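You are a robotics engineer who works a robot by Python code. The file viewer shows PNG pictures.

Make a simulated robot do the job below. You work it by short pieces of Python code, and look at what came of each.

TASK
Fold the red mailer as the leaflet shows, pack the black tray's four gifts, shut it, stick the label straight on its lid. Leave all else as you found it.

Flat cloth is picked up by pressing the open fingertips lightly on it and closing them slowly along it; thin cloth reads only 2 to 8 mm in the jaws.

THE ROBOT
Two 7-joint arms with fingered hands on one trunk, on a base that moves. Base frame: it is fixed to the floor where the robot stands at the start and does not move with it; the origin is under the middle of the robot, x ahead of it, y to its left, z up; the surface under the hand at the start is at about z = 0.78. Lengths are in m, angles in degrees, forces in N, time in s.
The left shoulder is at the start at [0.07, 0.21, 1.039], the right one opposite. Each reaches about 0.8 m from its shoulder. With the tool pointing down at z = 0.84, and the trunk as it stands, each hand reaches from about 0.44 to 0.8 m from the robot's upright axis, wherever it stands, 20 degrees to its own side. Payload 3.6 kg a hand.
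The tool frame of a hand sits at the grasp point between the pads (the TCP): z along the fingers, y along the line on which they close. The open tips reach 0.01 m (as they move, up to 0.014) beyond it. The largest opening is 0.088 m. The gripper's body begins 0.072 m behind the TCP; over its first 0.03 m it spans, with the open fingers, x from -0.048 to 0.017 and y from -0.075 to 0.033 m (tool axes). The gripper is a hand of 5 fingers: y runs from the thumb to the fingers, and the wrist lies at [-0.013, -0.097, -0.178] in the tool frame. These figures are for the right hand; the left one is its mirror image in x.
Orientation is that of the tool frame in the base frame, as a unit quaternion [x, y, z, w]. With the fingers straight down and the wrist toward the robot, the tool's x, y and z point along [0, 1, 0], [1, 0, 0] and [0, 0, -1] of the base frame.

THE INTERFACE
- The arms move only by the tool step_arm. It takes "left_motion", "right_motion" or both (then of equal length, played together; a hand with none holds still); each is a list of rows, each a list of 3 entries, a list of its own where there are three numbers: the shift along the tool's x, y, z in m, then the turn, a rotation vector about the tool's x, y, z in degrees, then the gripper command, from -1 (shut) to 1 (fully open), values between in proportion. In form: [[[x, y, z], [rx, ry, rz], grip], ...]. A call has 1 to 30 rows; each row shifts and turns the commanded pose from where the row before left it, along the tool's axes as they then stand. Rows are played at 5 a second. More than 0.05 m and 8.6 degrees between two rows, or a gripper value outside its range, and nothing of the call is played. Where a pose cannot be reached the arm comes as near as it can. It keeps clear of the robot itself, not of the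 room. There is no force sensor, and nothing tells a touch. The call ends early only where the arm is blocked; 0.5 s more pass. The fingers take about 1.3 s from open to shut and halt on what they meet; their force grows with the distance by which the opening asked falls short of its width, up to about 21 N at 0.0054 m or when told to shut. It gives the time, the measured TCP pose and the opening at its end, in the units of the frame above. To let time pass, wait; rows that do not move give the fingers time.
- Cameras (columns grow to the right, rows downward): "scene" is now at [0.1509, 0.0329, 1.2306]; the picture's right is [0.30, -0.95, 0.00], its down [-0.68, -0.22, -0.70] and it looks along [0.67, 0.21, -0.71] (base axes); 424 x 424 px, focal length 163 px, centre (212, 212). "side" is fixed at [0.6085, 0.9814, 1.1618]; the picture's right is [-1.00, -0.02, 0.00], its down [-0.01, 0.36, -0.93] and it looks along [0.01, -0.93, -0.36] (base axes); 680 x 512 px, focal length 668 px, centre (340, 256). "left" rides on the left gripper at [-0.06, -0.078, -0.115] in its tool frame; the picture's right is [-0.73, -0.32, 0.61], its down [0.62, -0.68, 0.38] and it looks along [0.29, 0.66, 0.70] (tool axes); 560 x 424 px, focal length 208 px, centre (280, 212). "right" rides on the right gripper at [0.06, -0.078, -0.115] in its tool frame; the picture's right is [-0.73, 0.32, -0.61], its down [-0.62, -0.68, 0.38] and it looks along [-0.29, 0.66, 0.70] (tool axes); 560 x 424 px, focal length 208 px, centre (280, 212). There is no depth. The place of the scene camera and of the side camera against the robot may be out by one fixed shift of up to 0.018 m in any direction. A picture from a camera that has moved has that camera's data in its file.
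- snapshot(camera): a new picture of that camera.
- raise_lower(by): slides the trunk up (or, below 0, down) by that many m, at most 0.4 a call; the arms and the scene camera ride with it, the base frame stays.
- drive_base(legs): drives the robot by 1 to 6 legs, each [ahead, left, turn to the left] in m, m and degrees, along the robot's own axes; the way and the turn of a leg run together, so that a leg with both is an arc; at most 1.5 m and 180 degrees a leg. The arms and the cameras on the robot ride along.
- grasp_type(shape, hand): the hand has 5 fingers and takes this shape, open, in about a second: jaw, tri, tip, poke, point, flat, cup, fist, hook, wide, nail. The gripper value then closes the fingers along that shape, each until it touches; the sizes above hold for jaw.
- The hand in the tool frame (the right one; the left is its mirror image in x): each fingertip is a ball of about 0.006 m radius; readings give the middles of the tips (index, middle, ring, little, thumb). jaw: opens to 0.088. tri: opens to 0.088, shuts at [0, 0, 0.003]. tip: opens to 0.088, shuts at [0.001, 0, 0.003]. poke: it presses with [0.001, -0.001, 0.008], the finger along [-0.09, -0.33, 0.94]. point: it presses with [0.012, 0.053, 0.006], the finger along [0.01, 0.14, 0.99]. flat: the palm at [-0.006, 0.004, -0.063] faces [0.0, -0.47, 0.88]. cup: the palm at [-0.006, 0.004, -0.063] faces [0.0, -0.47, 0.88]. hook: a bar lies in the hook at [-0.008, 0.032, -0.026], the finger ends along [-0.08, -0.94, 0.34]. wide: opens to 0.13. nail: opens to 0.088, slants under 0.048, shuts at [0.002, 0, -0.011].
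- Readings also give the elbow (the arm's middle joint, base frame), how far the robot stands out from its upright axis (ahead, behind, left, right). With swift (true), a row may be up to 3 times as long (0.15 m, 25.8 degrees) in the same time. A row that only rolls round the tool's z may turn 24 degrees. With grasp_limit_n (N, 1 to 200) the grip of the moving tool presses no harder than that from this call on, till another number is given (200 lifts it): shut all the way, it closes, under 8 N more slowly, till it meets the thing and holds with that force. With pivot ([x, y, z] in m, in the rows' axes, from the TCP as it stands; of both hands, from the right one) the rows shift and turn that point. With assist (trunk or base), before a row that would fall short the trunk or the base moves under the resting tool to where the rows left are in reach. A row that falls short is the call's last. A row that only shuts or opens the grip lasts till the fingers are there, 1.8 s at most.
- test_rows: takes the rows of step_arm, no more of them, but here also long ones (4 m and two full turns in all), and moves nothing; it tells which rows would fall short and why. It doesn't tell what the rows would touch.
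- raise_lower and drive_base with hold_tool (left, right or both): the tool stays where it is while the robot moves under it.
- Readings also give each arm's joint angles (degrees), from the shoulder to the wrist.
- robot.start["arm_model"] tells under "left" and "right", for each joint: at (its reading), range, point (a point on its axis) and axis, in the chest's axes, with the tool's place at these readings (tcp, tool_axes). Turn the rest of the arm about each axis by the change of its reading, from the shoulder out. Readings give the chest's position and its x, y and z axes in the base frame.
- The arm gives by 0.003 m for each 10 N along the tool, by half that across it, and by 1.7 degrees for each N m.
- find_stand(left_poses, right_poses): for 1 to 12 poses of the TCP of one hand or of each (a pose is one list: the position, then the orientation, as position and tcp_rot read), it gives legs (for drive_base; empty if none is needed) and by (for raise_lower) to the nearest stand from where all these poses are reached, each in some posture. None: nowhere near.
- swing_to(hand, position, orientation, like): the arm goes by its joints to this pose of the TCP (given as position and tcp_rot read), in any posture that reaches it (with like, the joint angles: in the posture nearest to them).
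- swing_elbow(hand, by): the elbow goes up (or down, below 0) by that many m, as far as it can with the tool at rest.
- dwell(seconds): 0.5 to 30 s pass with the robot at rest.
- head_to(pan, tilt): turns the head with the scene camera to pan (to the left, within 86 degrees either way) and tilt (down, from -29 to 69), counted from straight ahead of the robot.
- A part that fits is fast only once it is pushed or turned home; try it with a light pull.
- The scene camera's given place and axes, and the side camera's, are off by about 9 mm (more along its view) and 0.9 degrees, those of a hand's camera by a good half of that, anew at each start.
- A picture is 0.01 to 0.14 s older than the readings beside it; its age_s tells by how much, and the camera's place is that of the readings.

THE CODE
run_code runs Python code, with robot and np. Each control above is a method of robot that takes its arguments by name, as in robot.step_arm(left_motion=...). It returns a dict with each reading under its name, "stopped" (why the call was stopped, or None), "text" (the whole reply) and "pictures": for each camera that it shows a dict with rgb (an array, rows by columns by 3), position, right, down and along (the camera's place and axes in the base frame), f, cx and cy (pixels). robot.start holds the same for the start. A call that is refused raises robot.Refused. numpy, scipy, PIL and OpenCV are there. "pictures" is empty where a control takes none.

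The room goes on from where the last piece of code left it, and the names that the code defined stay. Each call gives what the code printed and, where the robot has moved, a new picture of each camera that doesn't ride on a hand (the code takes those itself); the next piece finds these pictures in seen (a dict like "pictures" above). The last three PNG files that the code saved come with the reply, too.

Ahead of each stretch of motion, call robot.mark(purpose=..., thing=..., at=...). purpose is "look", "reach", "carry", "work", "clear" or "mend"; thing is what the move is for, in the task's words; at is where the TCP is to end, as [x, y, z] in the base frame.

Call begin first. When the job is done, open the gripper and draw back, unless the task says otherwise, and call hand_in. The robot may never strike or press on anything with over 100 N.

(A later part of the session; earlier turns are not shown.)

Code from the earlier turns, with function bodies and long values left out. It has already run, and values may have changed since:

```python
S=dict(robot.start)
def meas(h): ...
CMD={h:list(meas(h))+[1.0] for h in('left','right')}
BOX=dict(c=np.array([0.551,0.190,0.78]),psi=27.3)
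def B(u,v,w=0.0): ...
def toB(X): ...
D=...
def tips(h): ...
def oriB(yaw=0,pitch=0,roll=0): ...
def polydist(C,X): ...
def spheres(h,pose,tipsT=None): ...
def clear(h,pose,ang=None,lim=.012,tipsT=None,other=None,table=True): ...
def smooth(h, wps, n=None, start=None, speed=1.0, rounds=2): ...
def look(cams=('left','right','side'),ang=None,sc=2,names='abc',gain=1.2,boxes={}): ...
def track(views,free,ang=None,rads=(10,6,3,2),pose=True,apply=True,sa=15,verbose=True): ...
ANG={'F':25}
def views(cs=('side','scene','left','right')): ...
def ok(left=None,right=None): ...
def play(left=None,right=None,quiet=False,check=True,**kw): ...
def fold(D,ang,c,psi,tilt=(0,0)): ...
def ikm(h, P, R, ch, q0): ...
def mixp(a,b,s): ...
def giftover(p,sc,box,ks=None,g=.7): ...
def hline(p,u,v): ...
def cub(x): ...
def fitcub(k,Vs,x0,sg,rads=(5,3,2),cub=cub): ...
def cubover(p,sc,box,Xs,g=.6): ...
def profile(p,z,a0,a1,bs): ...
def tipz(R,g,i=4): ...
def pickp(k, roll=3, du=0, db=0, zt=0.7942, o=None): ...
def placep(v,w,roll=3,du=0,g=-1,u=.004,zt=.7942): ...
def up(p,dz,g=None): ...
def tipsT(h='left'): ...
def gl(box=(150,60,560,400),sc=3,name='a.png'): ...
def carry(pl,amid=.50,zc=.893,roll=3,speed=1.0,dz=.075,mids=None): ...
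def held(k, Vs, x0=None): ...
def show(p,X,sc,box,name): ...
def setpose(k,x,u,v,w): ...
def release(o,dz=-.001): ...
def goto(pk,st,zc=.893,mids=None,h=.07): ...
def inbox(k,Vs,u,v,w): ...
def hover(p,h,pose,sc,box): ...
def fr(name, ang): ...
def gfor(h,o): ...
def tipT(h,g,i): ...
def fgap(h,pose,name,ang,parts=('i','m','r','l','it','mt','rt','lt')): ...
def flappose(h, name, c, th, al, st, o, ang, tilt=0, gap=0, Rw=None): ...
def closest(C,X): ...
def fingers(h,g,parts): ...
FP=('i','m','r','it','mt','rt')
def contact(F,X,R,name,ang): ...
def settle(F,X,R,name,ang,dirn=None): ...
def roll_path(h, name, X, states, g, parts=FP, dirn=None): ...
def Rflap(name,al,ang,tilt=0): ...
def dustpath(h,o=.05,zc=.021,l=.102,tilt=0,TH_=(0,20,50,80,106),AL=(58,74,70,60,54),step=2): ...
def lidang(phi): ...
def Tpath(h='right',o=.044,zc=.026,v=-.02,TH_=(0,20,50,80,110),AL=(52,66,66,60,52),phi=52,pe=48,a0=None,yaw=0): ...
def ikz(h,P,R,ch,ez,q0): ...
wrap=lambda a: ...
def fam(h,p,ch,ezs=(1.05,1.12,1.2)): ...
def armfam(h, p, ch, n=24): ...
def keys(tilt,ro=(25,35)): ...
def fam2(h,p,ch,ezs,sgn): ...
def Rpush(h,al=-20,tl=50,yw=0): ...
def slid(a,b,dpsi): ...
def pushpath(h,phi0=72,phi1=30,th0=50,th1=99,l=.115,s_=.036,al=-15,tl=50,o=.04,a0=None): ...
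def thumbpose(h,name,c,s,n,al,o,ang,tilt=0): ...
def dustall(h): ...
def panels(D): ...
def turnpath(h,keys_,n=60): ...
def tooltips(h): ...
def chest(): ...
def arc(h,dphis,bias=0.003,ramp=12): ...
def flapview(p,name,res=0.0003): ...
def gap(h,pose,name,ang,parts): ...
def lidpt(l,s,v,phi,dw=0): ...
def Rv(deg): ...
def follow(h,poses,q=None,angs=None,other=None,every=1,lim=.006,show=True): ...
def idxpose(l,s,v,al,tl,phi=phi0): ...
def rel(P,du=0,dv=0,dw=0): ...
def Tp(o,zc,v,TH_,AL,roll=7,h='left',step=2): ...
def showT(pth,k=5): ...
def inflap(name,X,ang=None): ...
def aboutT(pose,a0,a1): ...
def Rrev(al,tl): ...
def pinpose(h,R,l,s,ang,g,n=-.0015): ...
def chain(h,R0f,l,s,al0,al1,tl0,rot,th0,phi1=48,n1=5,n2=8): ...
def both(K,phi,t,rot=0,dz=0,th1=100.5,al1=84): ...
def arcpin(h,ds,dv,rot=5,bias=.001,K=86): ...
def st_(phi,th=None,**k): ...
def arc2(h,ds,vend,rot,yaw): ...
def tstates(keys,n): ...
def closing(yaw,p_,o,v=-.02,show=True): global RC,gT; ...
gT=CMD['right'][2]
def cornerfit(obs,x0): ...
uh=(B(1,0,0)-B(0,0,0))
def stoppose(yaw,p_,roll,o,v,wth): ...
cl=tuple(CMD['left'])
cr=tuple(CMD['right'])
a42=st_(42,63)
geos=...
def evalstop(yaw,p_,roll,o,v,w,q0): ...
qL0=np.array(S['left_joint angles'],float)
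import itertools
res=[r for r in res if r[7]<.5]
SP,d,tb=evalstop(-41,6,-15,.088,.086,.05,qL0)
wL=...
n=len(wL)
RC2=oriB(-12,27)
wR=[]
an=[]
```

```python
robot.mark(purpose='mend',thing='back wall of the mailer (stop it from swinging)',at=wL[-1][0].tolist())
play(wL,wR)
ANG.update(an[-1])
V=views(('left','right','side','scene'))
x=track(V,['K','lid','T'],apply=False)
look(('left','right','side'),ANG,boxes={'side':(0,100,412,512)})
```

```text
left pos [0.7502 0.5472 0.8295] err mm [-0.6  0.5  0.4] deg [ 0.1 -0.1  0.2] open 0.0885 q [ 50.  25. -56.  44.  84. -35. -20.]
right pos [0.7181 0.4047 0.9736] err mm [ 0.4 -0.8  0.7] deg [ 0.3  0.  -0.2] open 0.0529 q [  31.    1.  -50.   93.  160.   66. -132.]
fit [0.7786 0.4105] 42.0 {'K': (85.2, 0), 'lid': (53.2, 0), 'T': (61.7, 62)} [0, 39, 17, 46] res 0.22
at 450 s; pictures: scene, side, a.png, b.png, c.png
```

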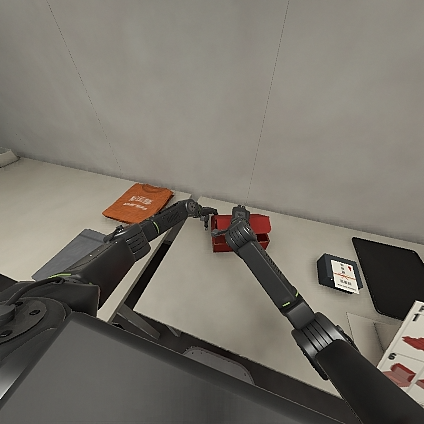

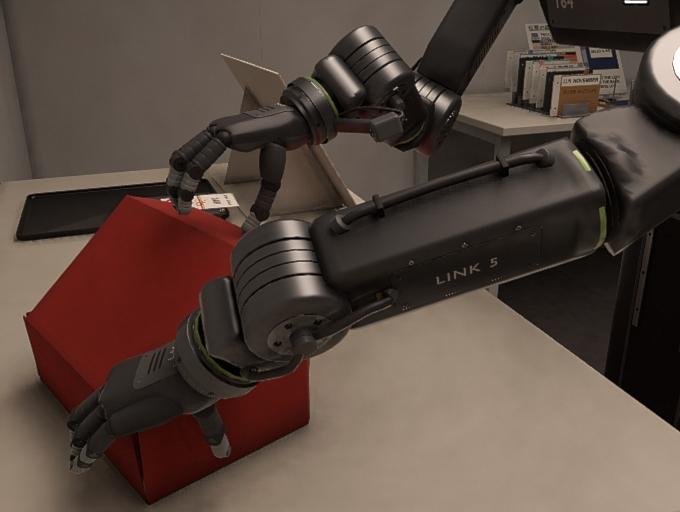

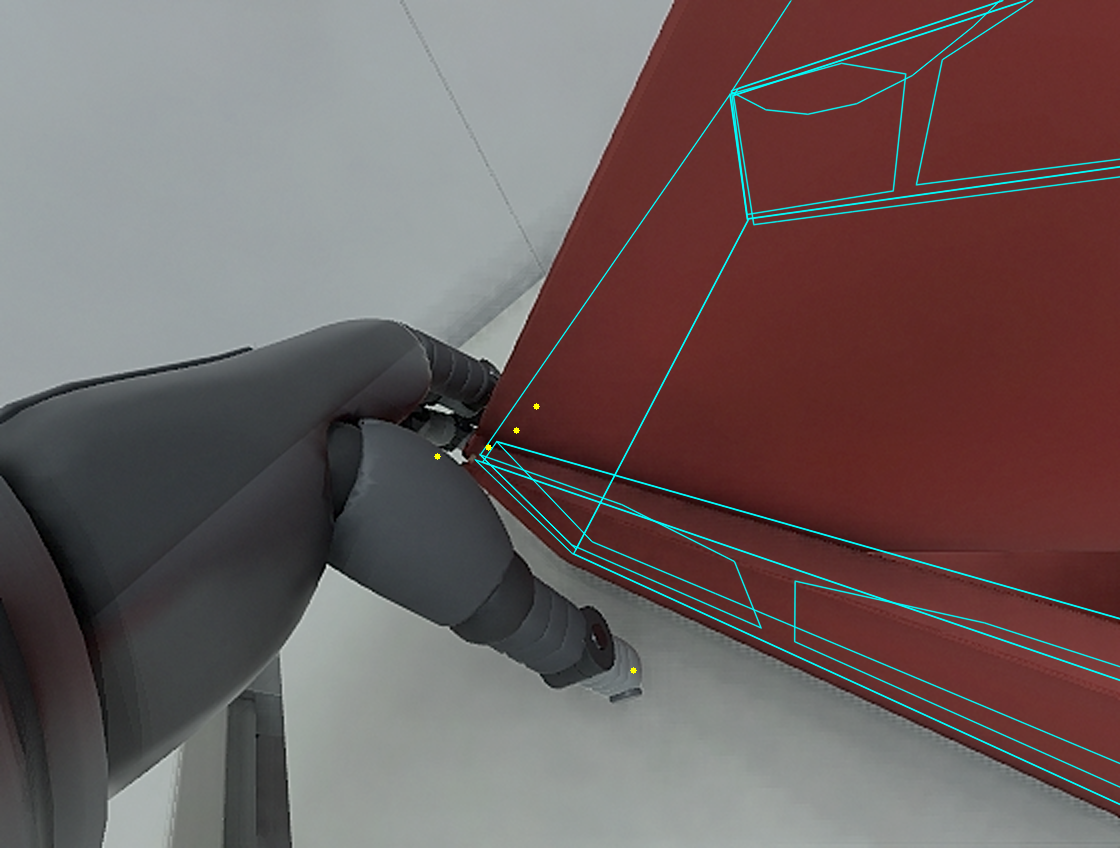

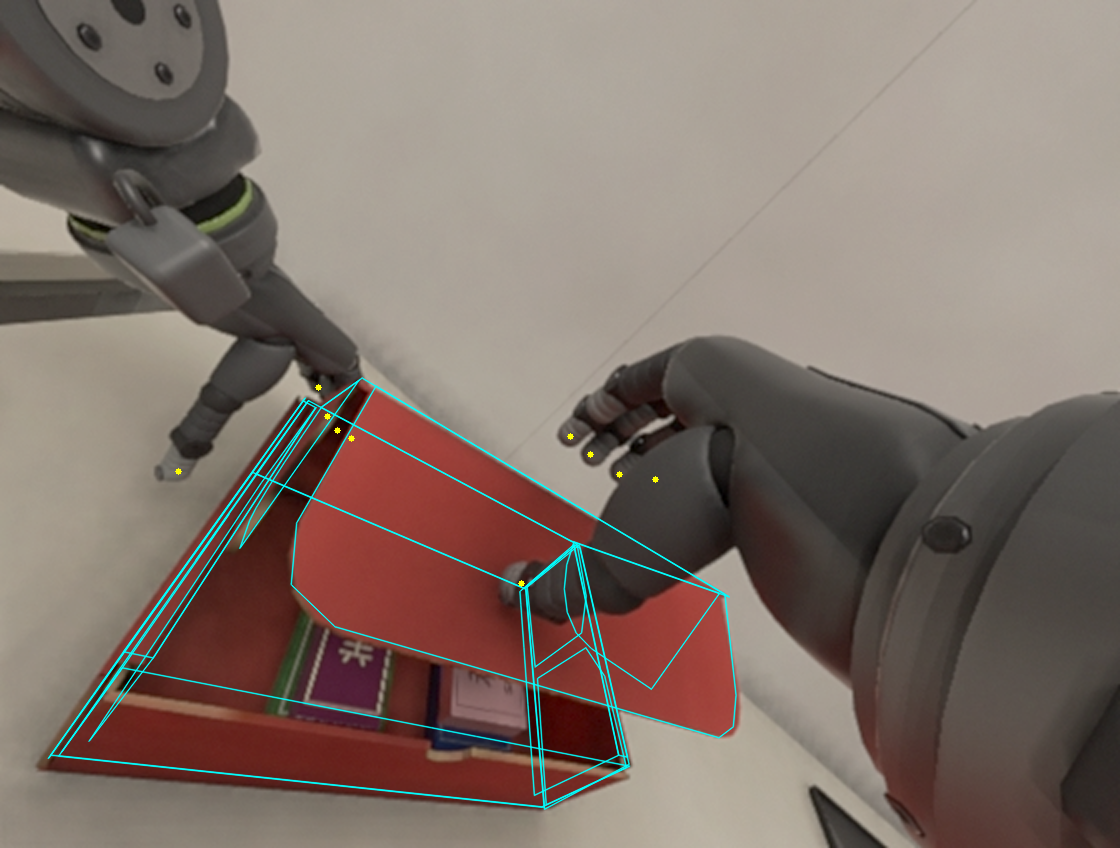

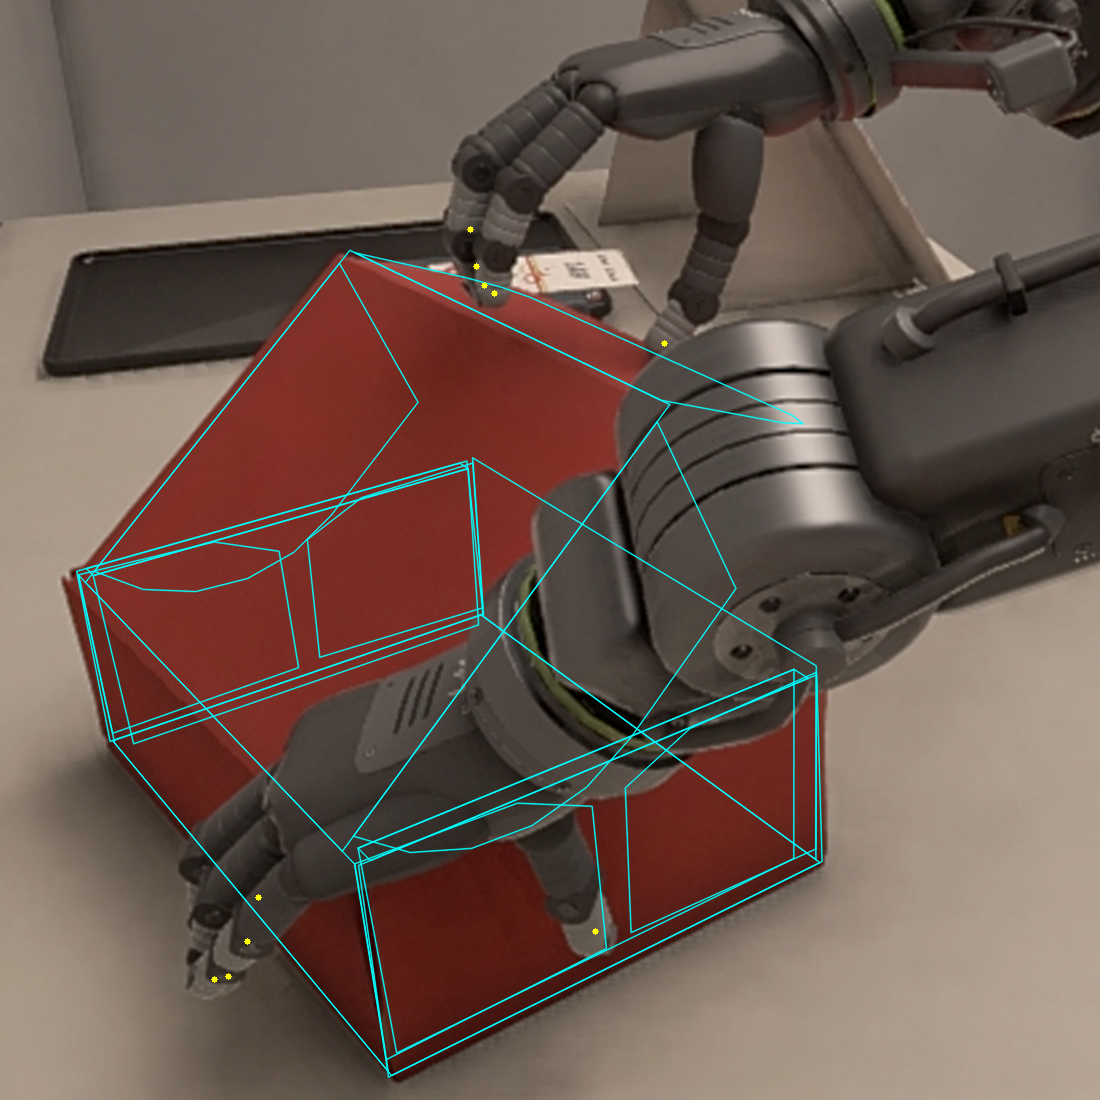

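```python
BOX['c'][:2]=(0.7815,0.4122);BOX['psi']=41.6;ANG.update(K=88);ANG.update(st_(41.8,62.5))
vh=(B(0,1,0)-B(0,0,0));uh=(B(1,0,0)-B(0,0,0))
print(inflap('T',tips('right')).round(4)[4],np.array([toB(t) for t in tips('left')]).round(4)[[0,4]])
RC=CMD['right'][1]
sts=tstates([(41.8,62.5),(40.5,80),(37.5,99),(34,114),(27,114),(20,113)],41);sts=[(a,Rv(np.interp(i,(5,40),(0,7)))@R) for i,(a,R) in enumerate(sts)]
CP=roll_path('right','T',np.array(CMD['right'][0]),sts,gT,parts=('th','tht'));off=CMD['right'][0]-CP[0][0][0];print('off',off.round(4))
for p in CP[::4]:
    P,s0,n0,_=fr('T',p[1]);tip=toB(P(0)+s0*D['tl'])
    print(round(180-ANG['K']-p[1]['lid'],1),round(p[1]['T'],1),toB(p[0][0]).round(3),'s %.3f'%((p[3]-P(0))@s0),'tip',tip[[0,2]].round(3),'fingers-lid %.1f'%(1000*gap('right',p[0],'lid',p[1],FP)),'thumb-F %.1f'%(1000*gap('right',p[0],'F',p[1],('th','tht'))),clear('right',p[0],None,other=SP,table=False))
rows=[(p[0][0]+off*.5,p[0][1],gT) for p in CP];print(ok([SP]*10,rows[4::4]))
```

```text
[ 0.0427  0.0444 -0.0078] [[0.1014 0.0854 0.0511]
 [0.0268 0.1533 0.0403]]
off [ 0.0009  0.0008 -0.0032]
41.8 62.5 [-0.053  0.037  0.193] s 0.045 tip [-0.102  0.158] fingers-lid 15.5 thumb-F 90.0 []
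41.3 71.1 [-0.052  0.037  0.185] s 0.044 tip [-0.098  0.147] fingers-lid 11.3 thumb-F 82.5 []
40.5 80.0 [-0.05   0.037  0.177] s 0.043 tip [-0.093  0.135] fingers-lid 8.3 thumb-F 74.6 []
39.2 89.7 [-0.047  0.037  0.169] s 0.042 tip [-0.085  0.123] fingers-lid 7.0 thumb-F 66.0 []
37.5 99.0 [-0.044  0.037  0.16 ] s 0.040 tip [-0.077  0.111] fingers-lid 6.9 thumb-F 58.0 []
35.9 108.6 [-0.04   0.037  0.154] s 0.039 tip [-0.067  0.103] fingers-lid 7.8 thumb-F 52.1 []
34.0 114.0 [-0.039  0.037  0.148] s 0.038 tip [-0.062  0.096] fingers-lid 8.6 thumb-F 46.9 []
30.8 114.0 [-0.042  0.037  0.14 ] s 0.038 tip [-0.063  0.088] fingers-lid 7.9 thumb-F 38.3 []
27.0 114.0 [-0.045  0.037  0.131] s 0.038 tip [-0.063  0.078] fingers-lid 6.9 thumb-F 28.1 []
23.5 113.7 [-0.047  0.037  0.122] s 0.037 tip [-0.063  0.069] fingers-lid 5.6 thumb-F 18.9 []
20.0 113.0 [-0.049  0.037  0.113] s 0.037 tip [-0.064  0.06 ] fingers-lid 4.0 thumb-F 9.9 []
OK
at 450 s; pictures: scene, side
```

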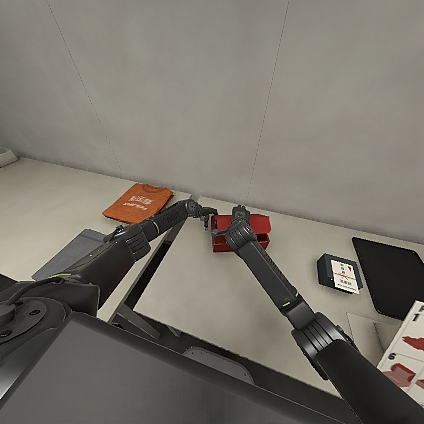

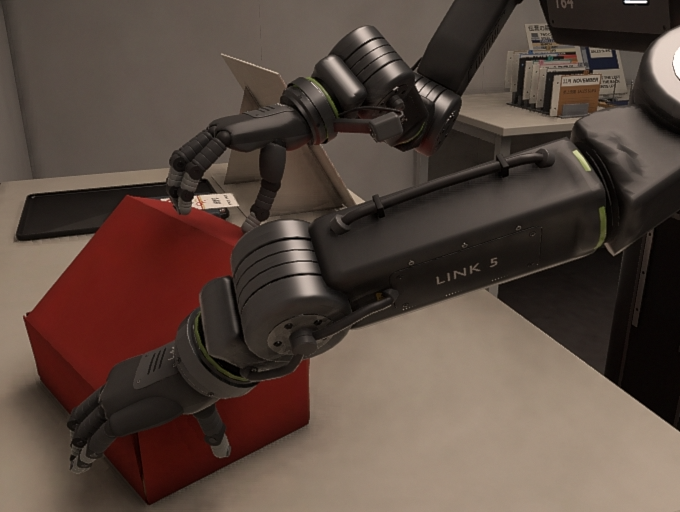

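```python
SP2=(rel(CMD['left'][0],-.008),SP[1],SP[2])
robot.mark(purpose='work',thing='tuck flap and lid',at=rows[24][0].tolist())
play([mixp(tuple(CMD['left']),SP2,.6),SP2],[tuple(CMD['right'])]+rows[3:25:3])
ANG.update(CP[24][1])
V=views(('left','right','side','scene'))
x=track(V,['K','lid','T'],apply=False)
look(('left','right','side'),ANG,boxes={'side':(0,100,412,512)})
```

```text
left pos [0.7441 0.5414 0.83  ] err mm [-0.7  0.   0.9] deg [-0.1  0.1  0.2] open 0.0885 q [ 49.  27. -57.  48.  82. -34. -16.]
right pos [0.7294 0.4154 0.9318] err mm [1.3 0.7 2.1] deg [-0.1  0.3  0. ] open 0.0542 q [  29.    1.  -51.   85.  152.   55. -124.]
fit [0.7837 0.4199] 43.1 {'K': (99.8, 0), 'lid': (45.5, 0), 'T': (115.9, 33)} [0, 34, 7, 40] res 0.29
at 453 s; pictures: scene, side, a.png, b.png, c.png
```

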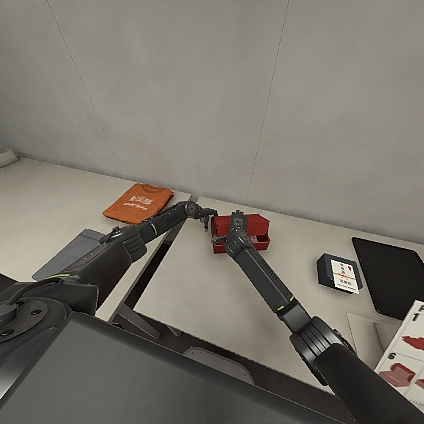

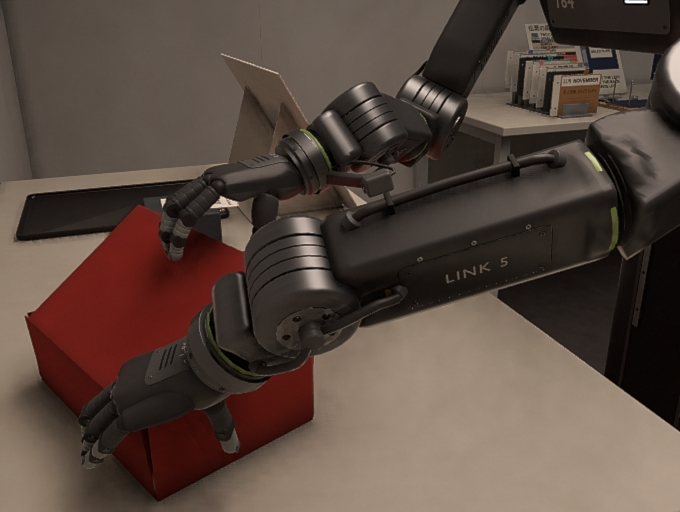

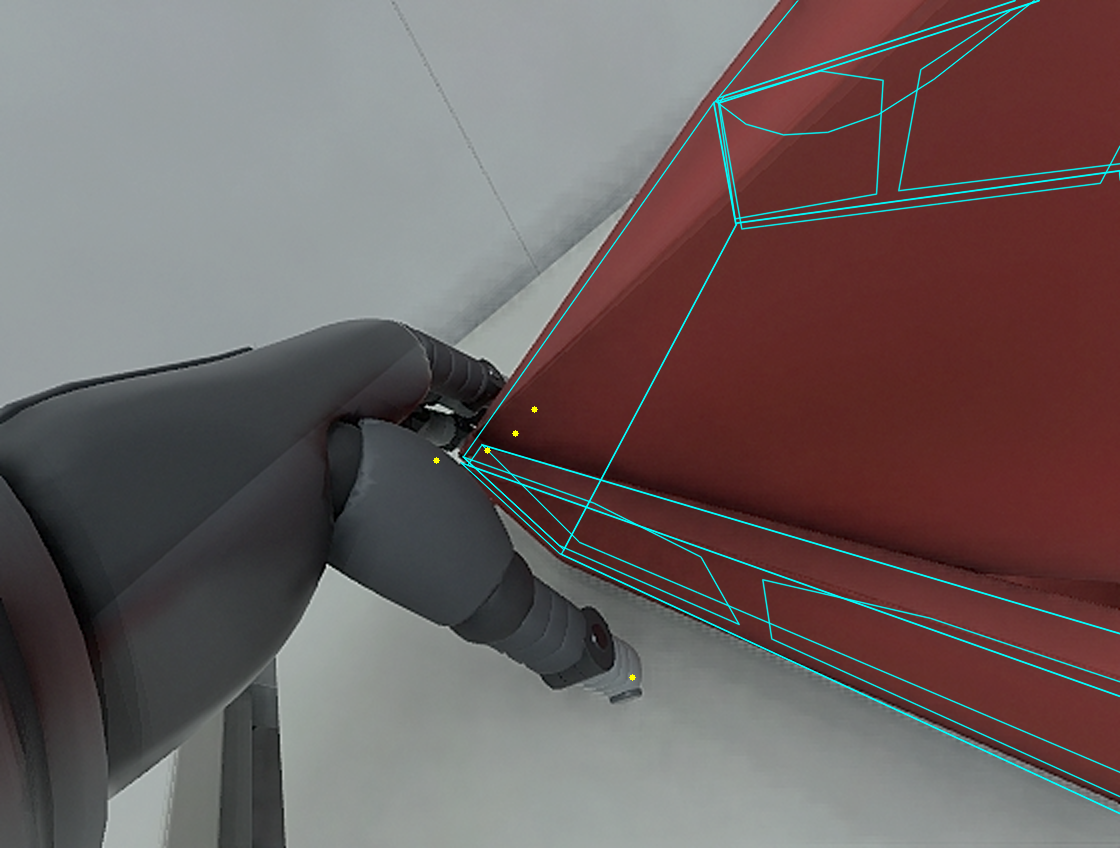

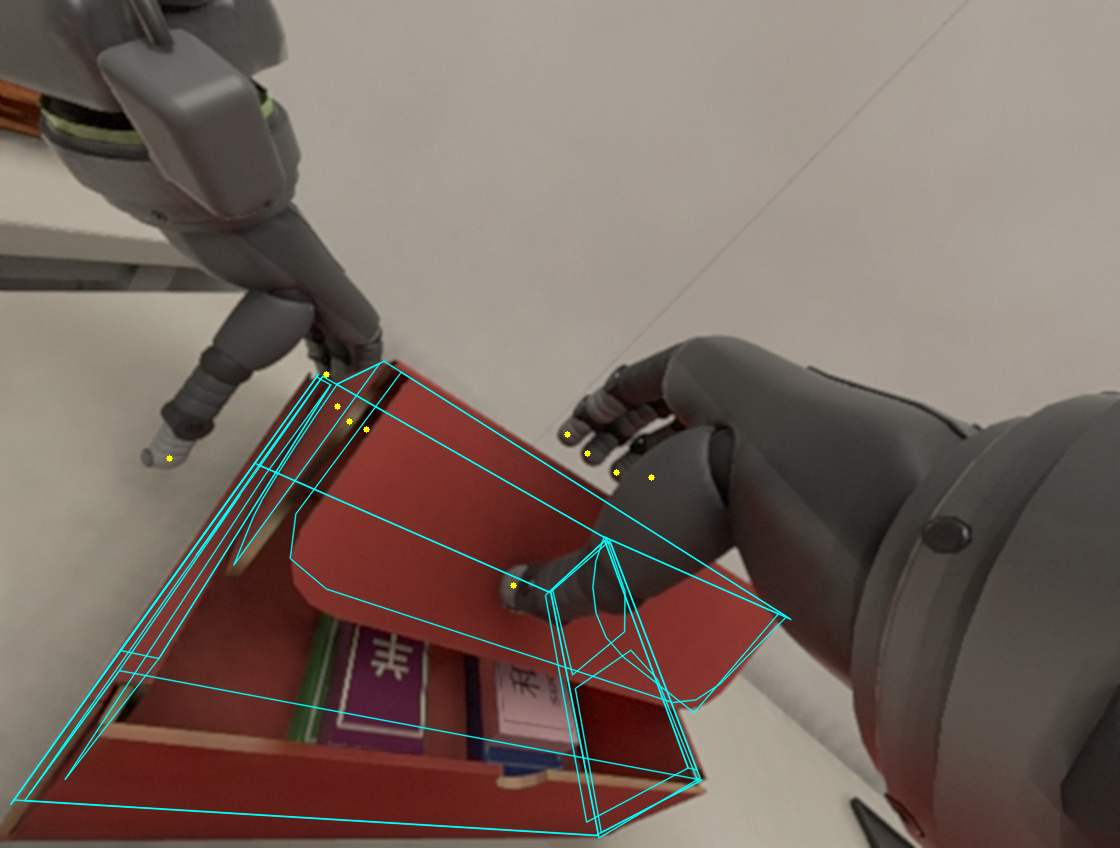

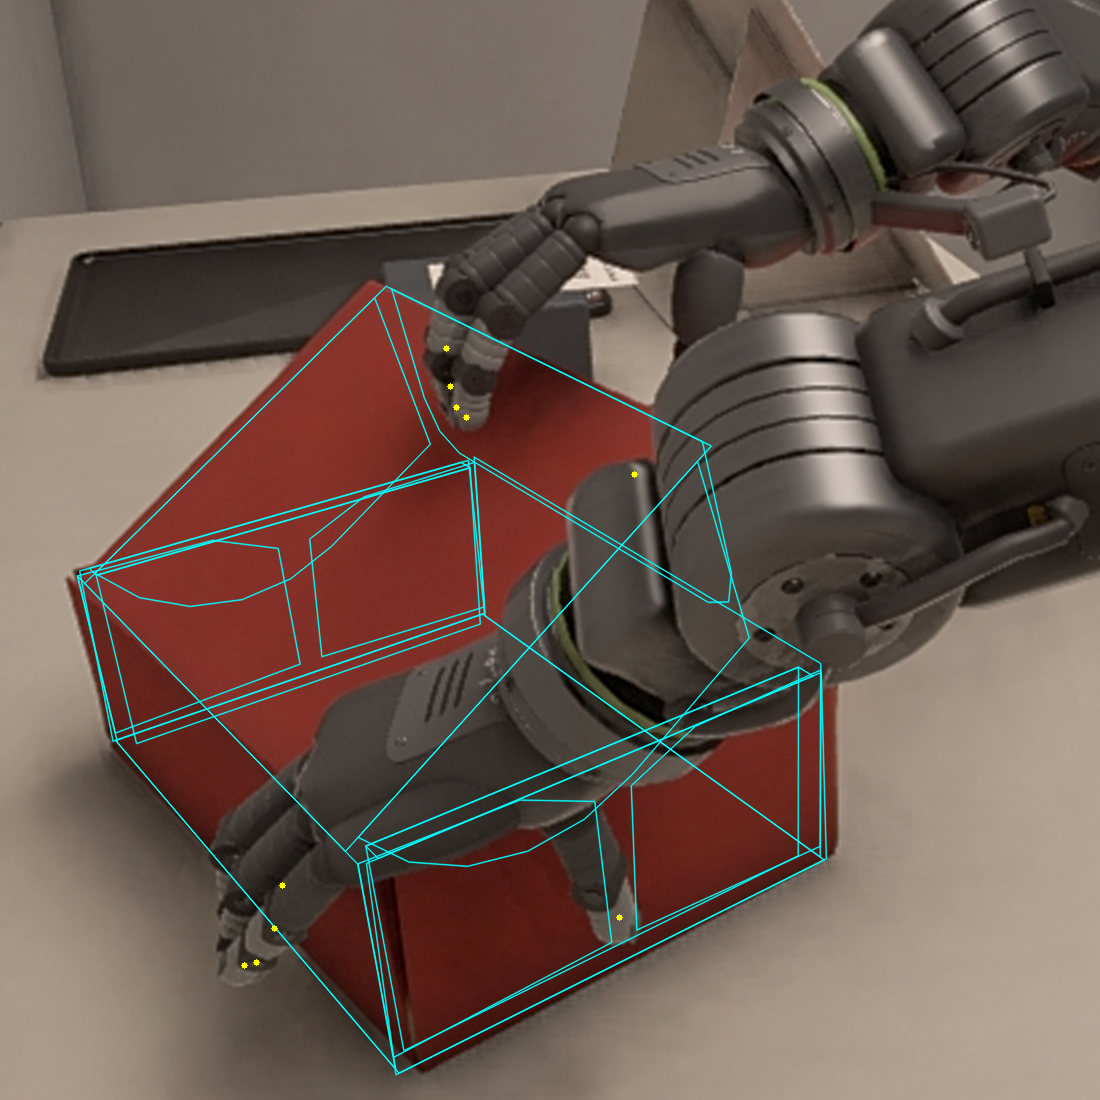

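```python
ps=V[2];k=1100/412
cornerfit([(ps,(.0846,.1255,-.003),(419/k,100+1072/k)),(ps,(-.083,.1275,-.003),(837/k,100+851/k)),(ps,(.0846,-.124,-.003),(113/k,100+752/k)),(V[1],(-.0846,-.123,-.003),(600/2,838/2)),(V[1],(-.0846,.1231,-.003),(8/2,838/2))],[.78,.41,42])
x=track(V,['lid','T'],ang=dict(ANG,K=87,lid=58.5,T=110),rads=(8,5,3,2),apply=True,pose=False)
vh=(B(0,1,0)-B(0,0,0));uh=(B(1,0,0)-B(0,0,0));ph=180-ANG['K']-ANG['lid']
P,s0,n0,_=fr('T',ANG);print(ph,'tip',toB(P(0)+s0*D['tl']).round(4),inflap('T',tips('right')).round(4)[4],inflap('lid',tips('right')).round(4)[:3])
x=track(V,['lid','T','F'],rads=(5,3,2),apply=False)
look(('right','scene'),ANG,boxes={'scene':(195,190,285,280)})
```

```text
[ 0.7805  0.4104 43.2057] [-3.2  2.7  0.3  2.3 -1.9  0.4 -1.9  1.6  0.7  3.2]
fit [0.7805 0.4104] 43.2 {'lid': (58.5, 0), 'T': (108.0, 41)} [0, 27, 1, 55] res 0.26
34.47157379258275 tip [-0.0673  0.      0.0988] [ 0.0453  0.0402 -0.0023] [[ 0.0352  0.1229 -0.0222]
 [ 0.0228  0.1252 -0.0197]
 [ 0.008   0.1312 -0.0182]]
fit [0.7756 0.4071] 43.5 {'lid': (58.8, 0), 'T': (114.6, 39), 'F': (96.6, 4)} [0, 35, 2, 47] res 0.34
at 453 s; pictures: a.png, b.png
```

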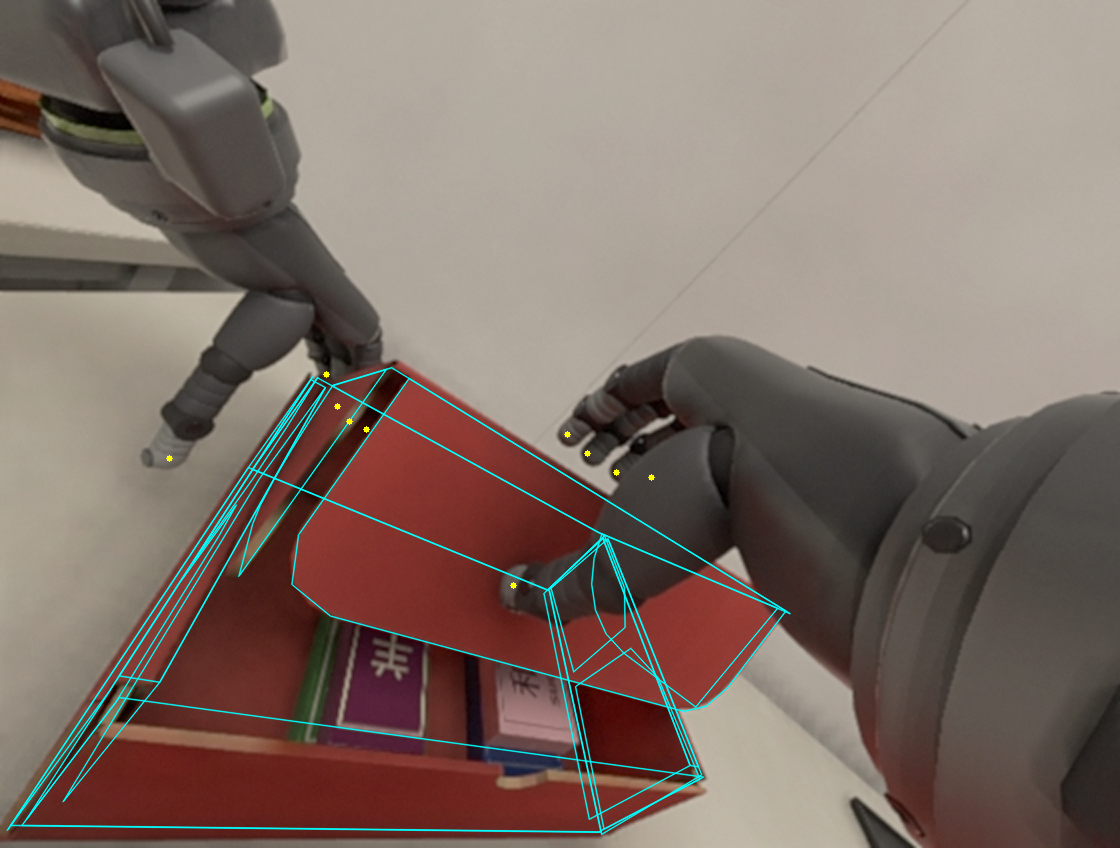

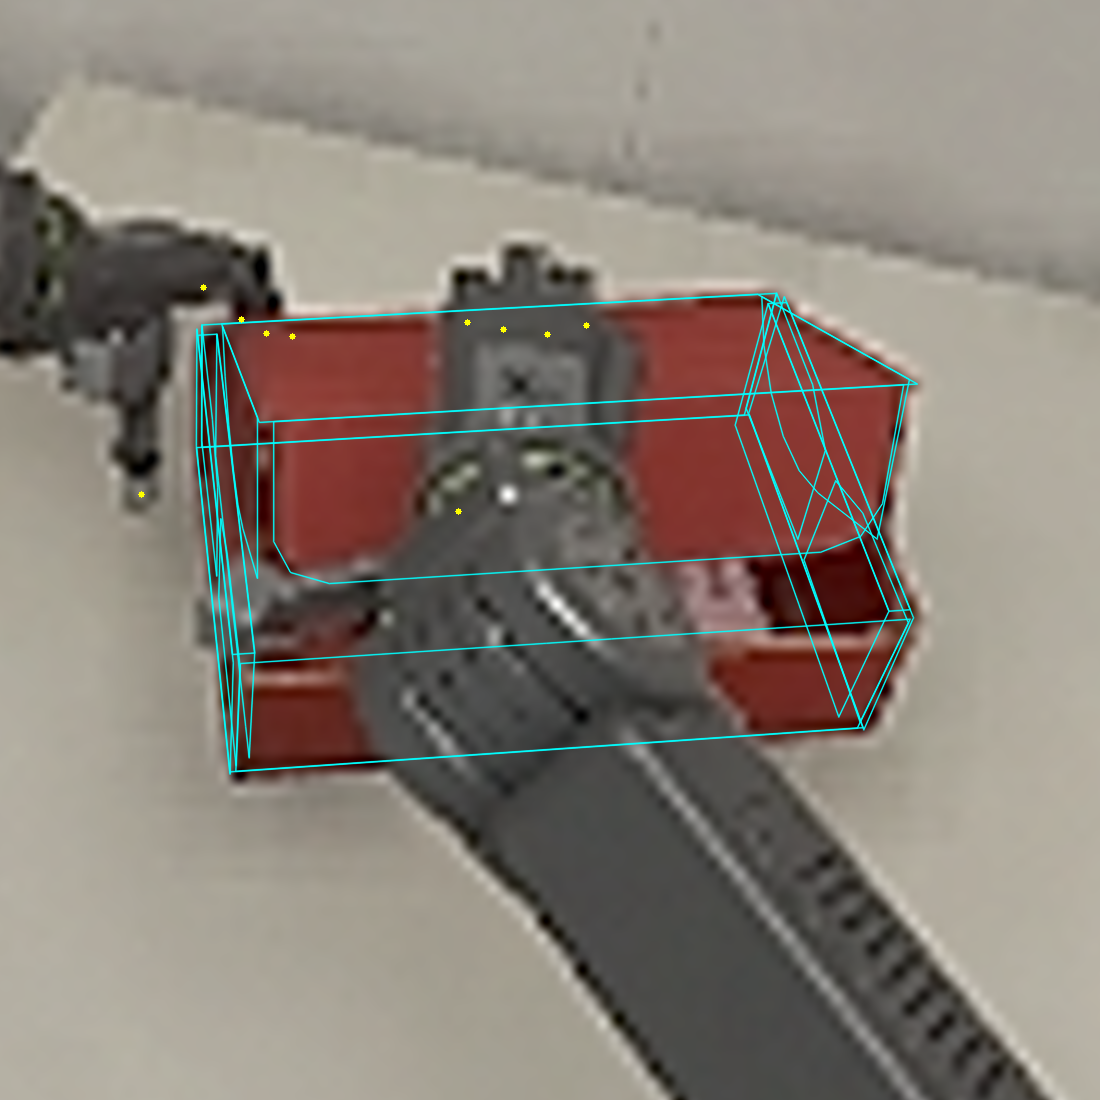

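```python
robot.mark(purpose='work',thing='mailer lid',at=rows[40][0].tolist())
play(None,rows[28:41:4])
ANG.update(st_(20,108))
V=views(('left','right','side','scene'))
x=track(V,['lid','T'],rads=(8,5,3,2),apply=True,pose=False)
ph=180-ANG['K']-ANG['lid'];print(ph,inflap('T',tips('right')).round(4)[4],inflap('lid',tips('right')).round(4)[:4],toB(tips('right')[4]).round(4))
look(('right','side'),ANG,boxes={'side':(0,100,412,512)})
```

```text
right pos [0.7207 0.4072 0.8971] err mm [ 0.4 -0.6  2.5] deg [0.  0.  0.3] open 0.0547 q [  25.    2.  -52.   82.  143.   48. -115.]
fit [0.7805 0.4104] 43.2 {'lid': (69.8, 0), 'T': (107.2, 18)} [0, 10, 1, 46] res 0.53
23.231487152717094 [ 0.0475  0.0465 -0.0034] [[ 0.0353  0.1151 -0.0105]
 [ 0.0223  0.118  -0.0096]
 [ 0.0094  0.1227 -0.0095]
 [-0.0031  0.1332 -0.0138]] [-0.071   0.0475  0.0926]
at 454 s; pictures: scene, side, a.png, b.png
```

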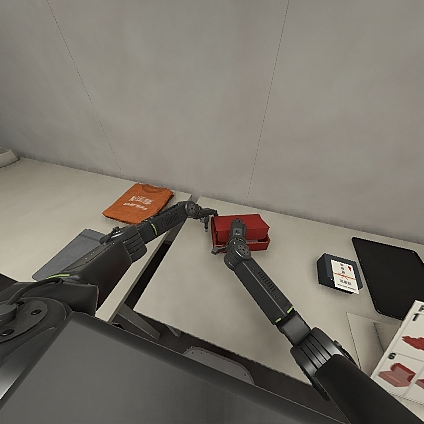

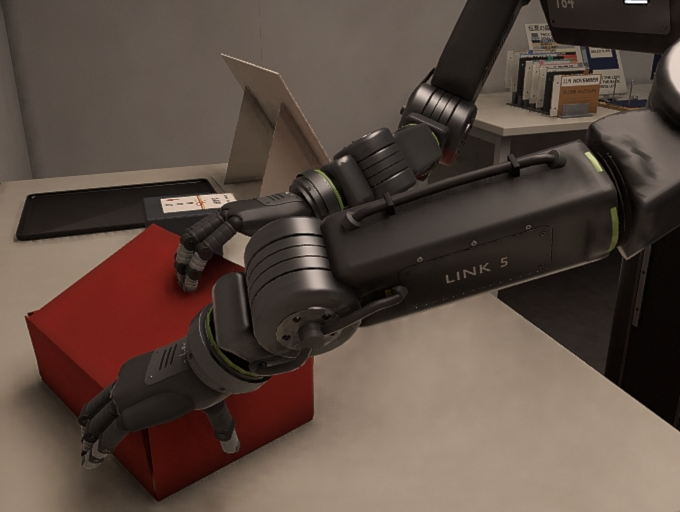

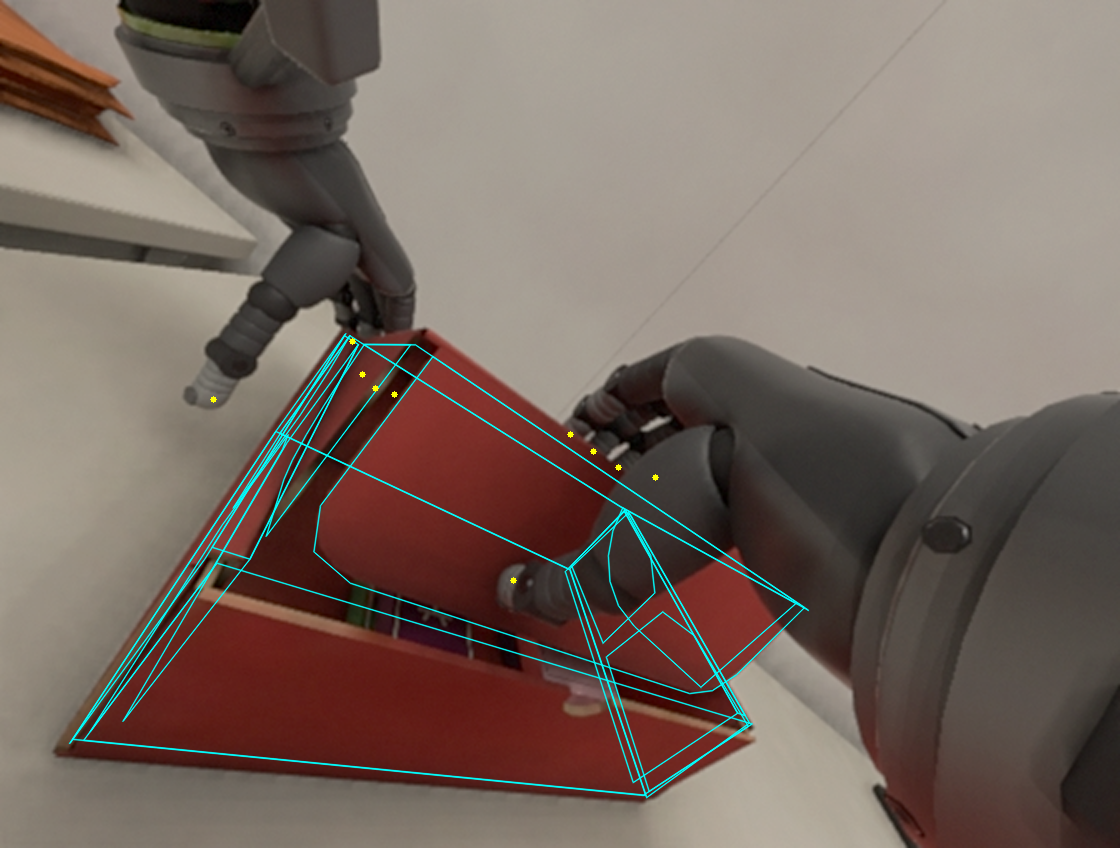

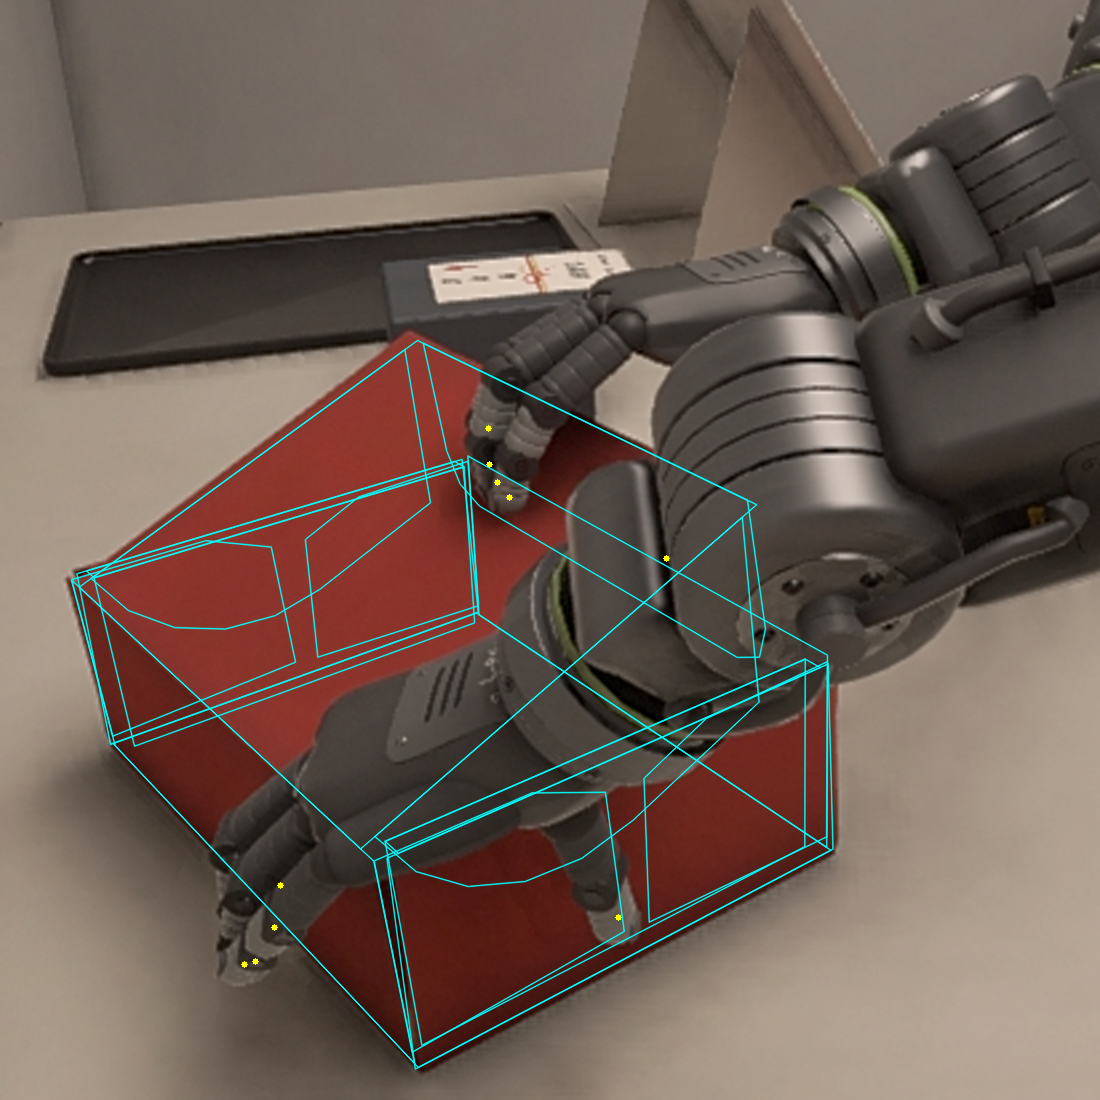

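```python
tt=tooltips('right');Pm,Rm=meas('right')[:2];R00=CMD['right'][1];print(np.array([toB(t) for t in tips('right')]).round(4))
def lidpush(phi,l,drot,o=.054,press=0):
    R=Rv(-drot)@R00;g=gfor('right',o);t=tt.copy();t[:4,1]+=(o-.054)/2;t[4,1]-=(o-.054)/2;a=st_(phi,100);P,s0,n0,_=fr('lid',a)
    X=P(.022)+s0*l-R@t[1];nn=((X+t[:3]@R.T)-P(0))@n0;X=X+n0*(-.009-nn.max()+press)
    return (X,R,g),toB(X+R@t[4]),a
ks=[(21,.119,4.5),(18,.120,9.5),(15,.123,14),(12,.128,17,.056),(8,.13,19,.06),(4,.13,19,.062),(1,.13,19,.062)]
rows=[]
for k in ks:
    p,th,a=lidpush(*k);rows.append(p);print(k,toB(p[0]).round(4),'thumb',th.round(4),clear('right',p,a,lim=.005,other=tuple(CMD['left']),table=False))
follow('right',rows,None,every=3);print(ok(None,rows))
```

```text
[[-0.0161  0.0353  0.1299]
 [-0.0191  0.0223  0.1303]
 [-0.0235  0.0094  0.1321]
 [-0.0314 -0.0031  0.1402]
 [-0.071   0.0475  0.0926]]
(21, 0.119, 4.5) [-0.0502  0.0383  0.1114] thumb [-0.0769  0.0474  0.0924] ['lid~mt -1', 'T~tht -4']
(18, 0.12, 9.5) [-0.0548  0.0383  0.1085] thumb [-0.0831  0.0474  0.0919] ['lid~mt -1', 'T~tht 2']
(15, 0.123, 14) [-0.0607  0.0383  0.106 ] thumb [-0.0902  0.0474  0.0917] ['lid~mt -0']
(12, 0.128, 17, 0.056) [-0.0689  0.0386  0.1024] thumb [-0.1     0.0478  0.0894] ['lid~mt 0']
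(8, 0.13, 19, 0.06) [-0.0752  0.039   0.0949] thumb [-0.1087  0.0486  0.0824] ['lid~mt 1']
(4, 0.13, 19, 0.062) [-0.0778  0.0392  0.0859] thumb [-0.1122  0.049   0.0732] ['lid~it 1']
(1, 0.13, 19, 0.062) [-0.0786  0.0392  0.0793] thumb [-0.113   0.049   0.0665] ['lid~it 1']
0 [-0.05   0.038  0.111] [  22   -2  -45   82  147   49 -127]  {} 
3 [-0.069  0.039  0.102] [  19   -9  -36   83  154   58 -147]  {} 
6 [-0.079  0.039  0.079] [  18   -9  -36   82  154   57 -146]  {} 
OK
at 454 s; pictures: scene, side
```

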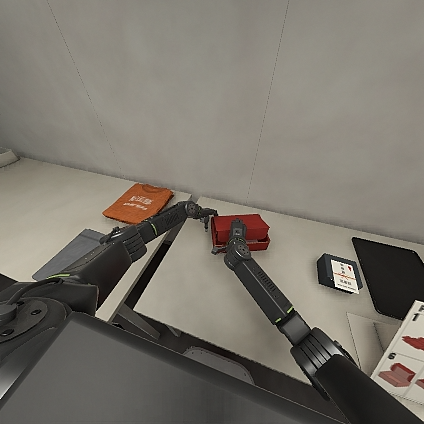

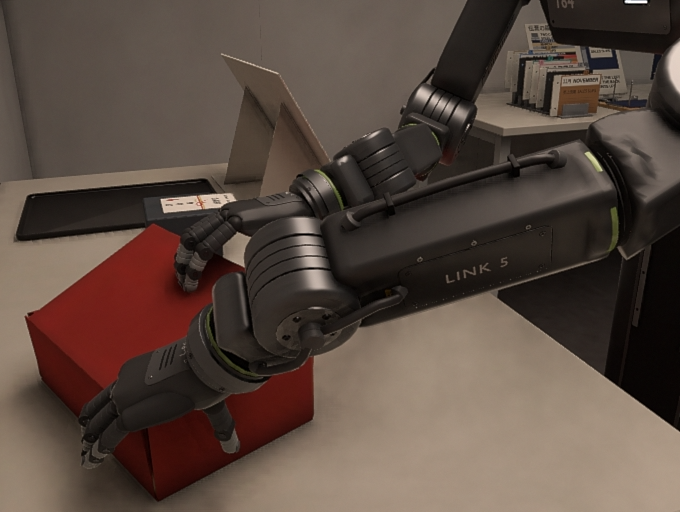

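```python
robot.mark(purpose='work',thing='mailer lid',at=rows[-1][0].tolist())
play(None,rows[:5])
ANG.update(st_(9,93))
V=views(('left','right','side','scene'))
look(('right','side'),ANG,boxes={'side':(0,100,412,512)})
```

```text
right pos [0.7    0.3871 0.8789] err mm [ 1.  -0.2  0.5] deg [-0.  -0.4  0.2] open 0.0602 q [  28.    2.  -51.   85.  163.   65. -132.]
at 456 s; pictures: scene, side, a.png, b.png
```

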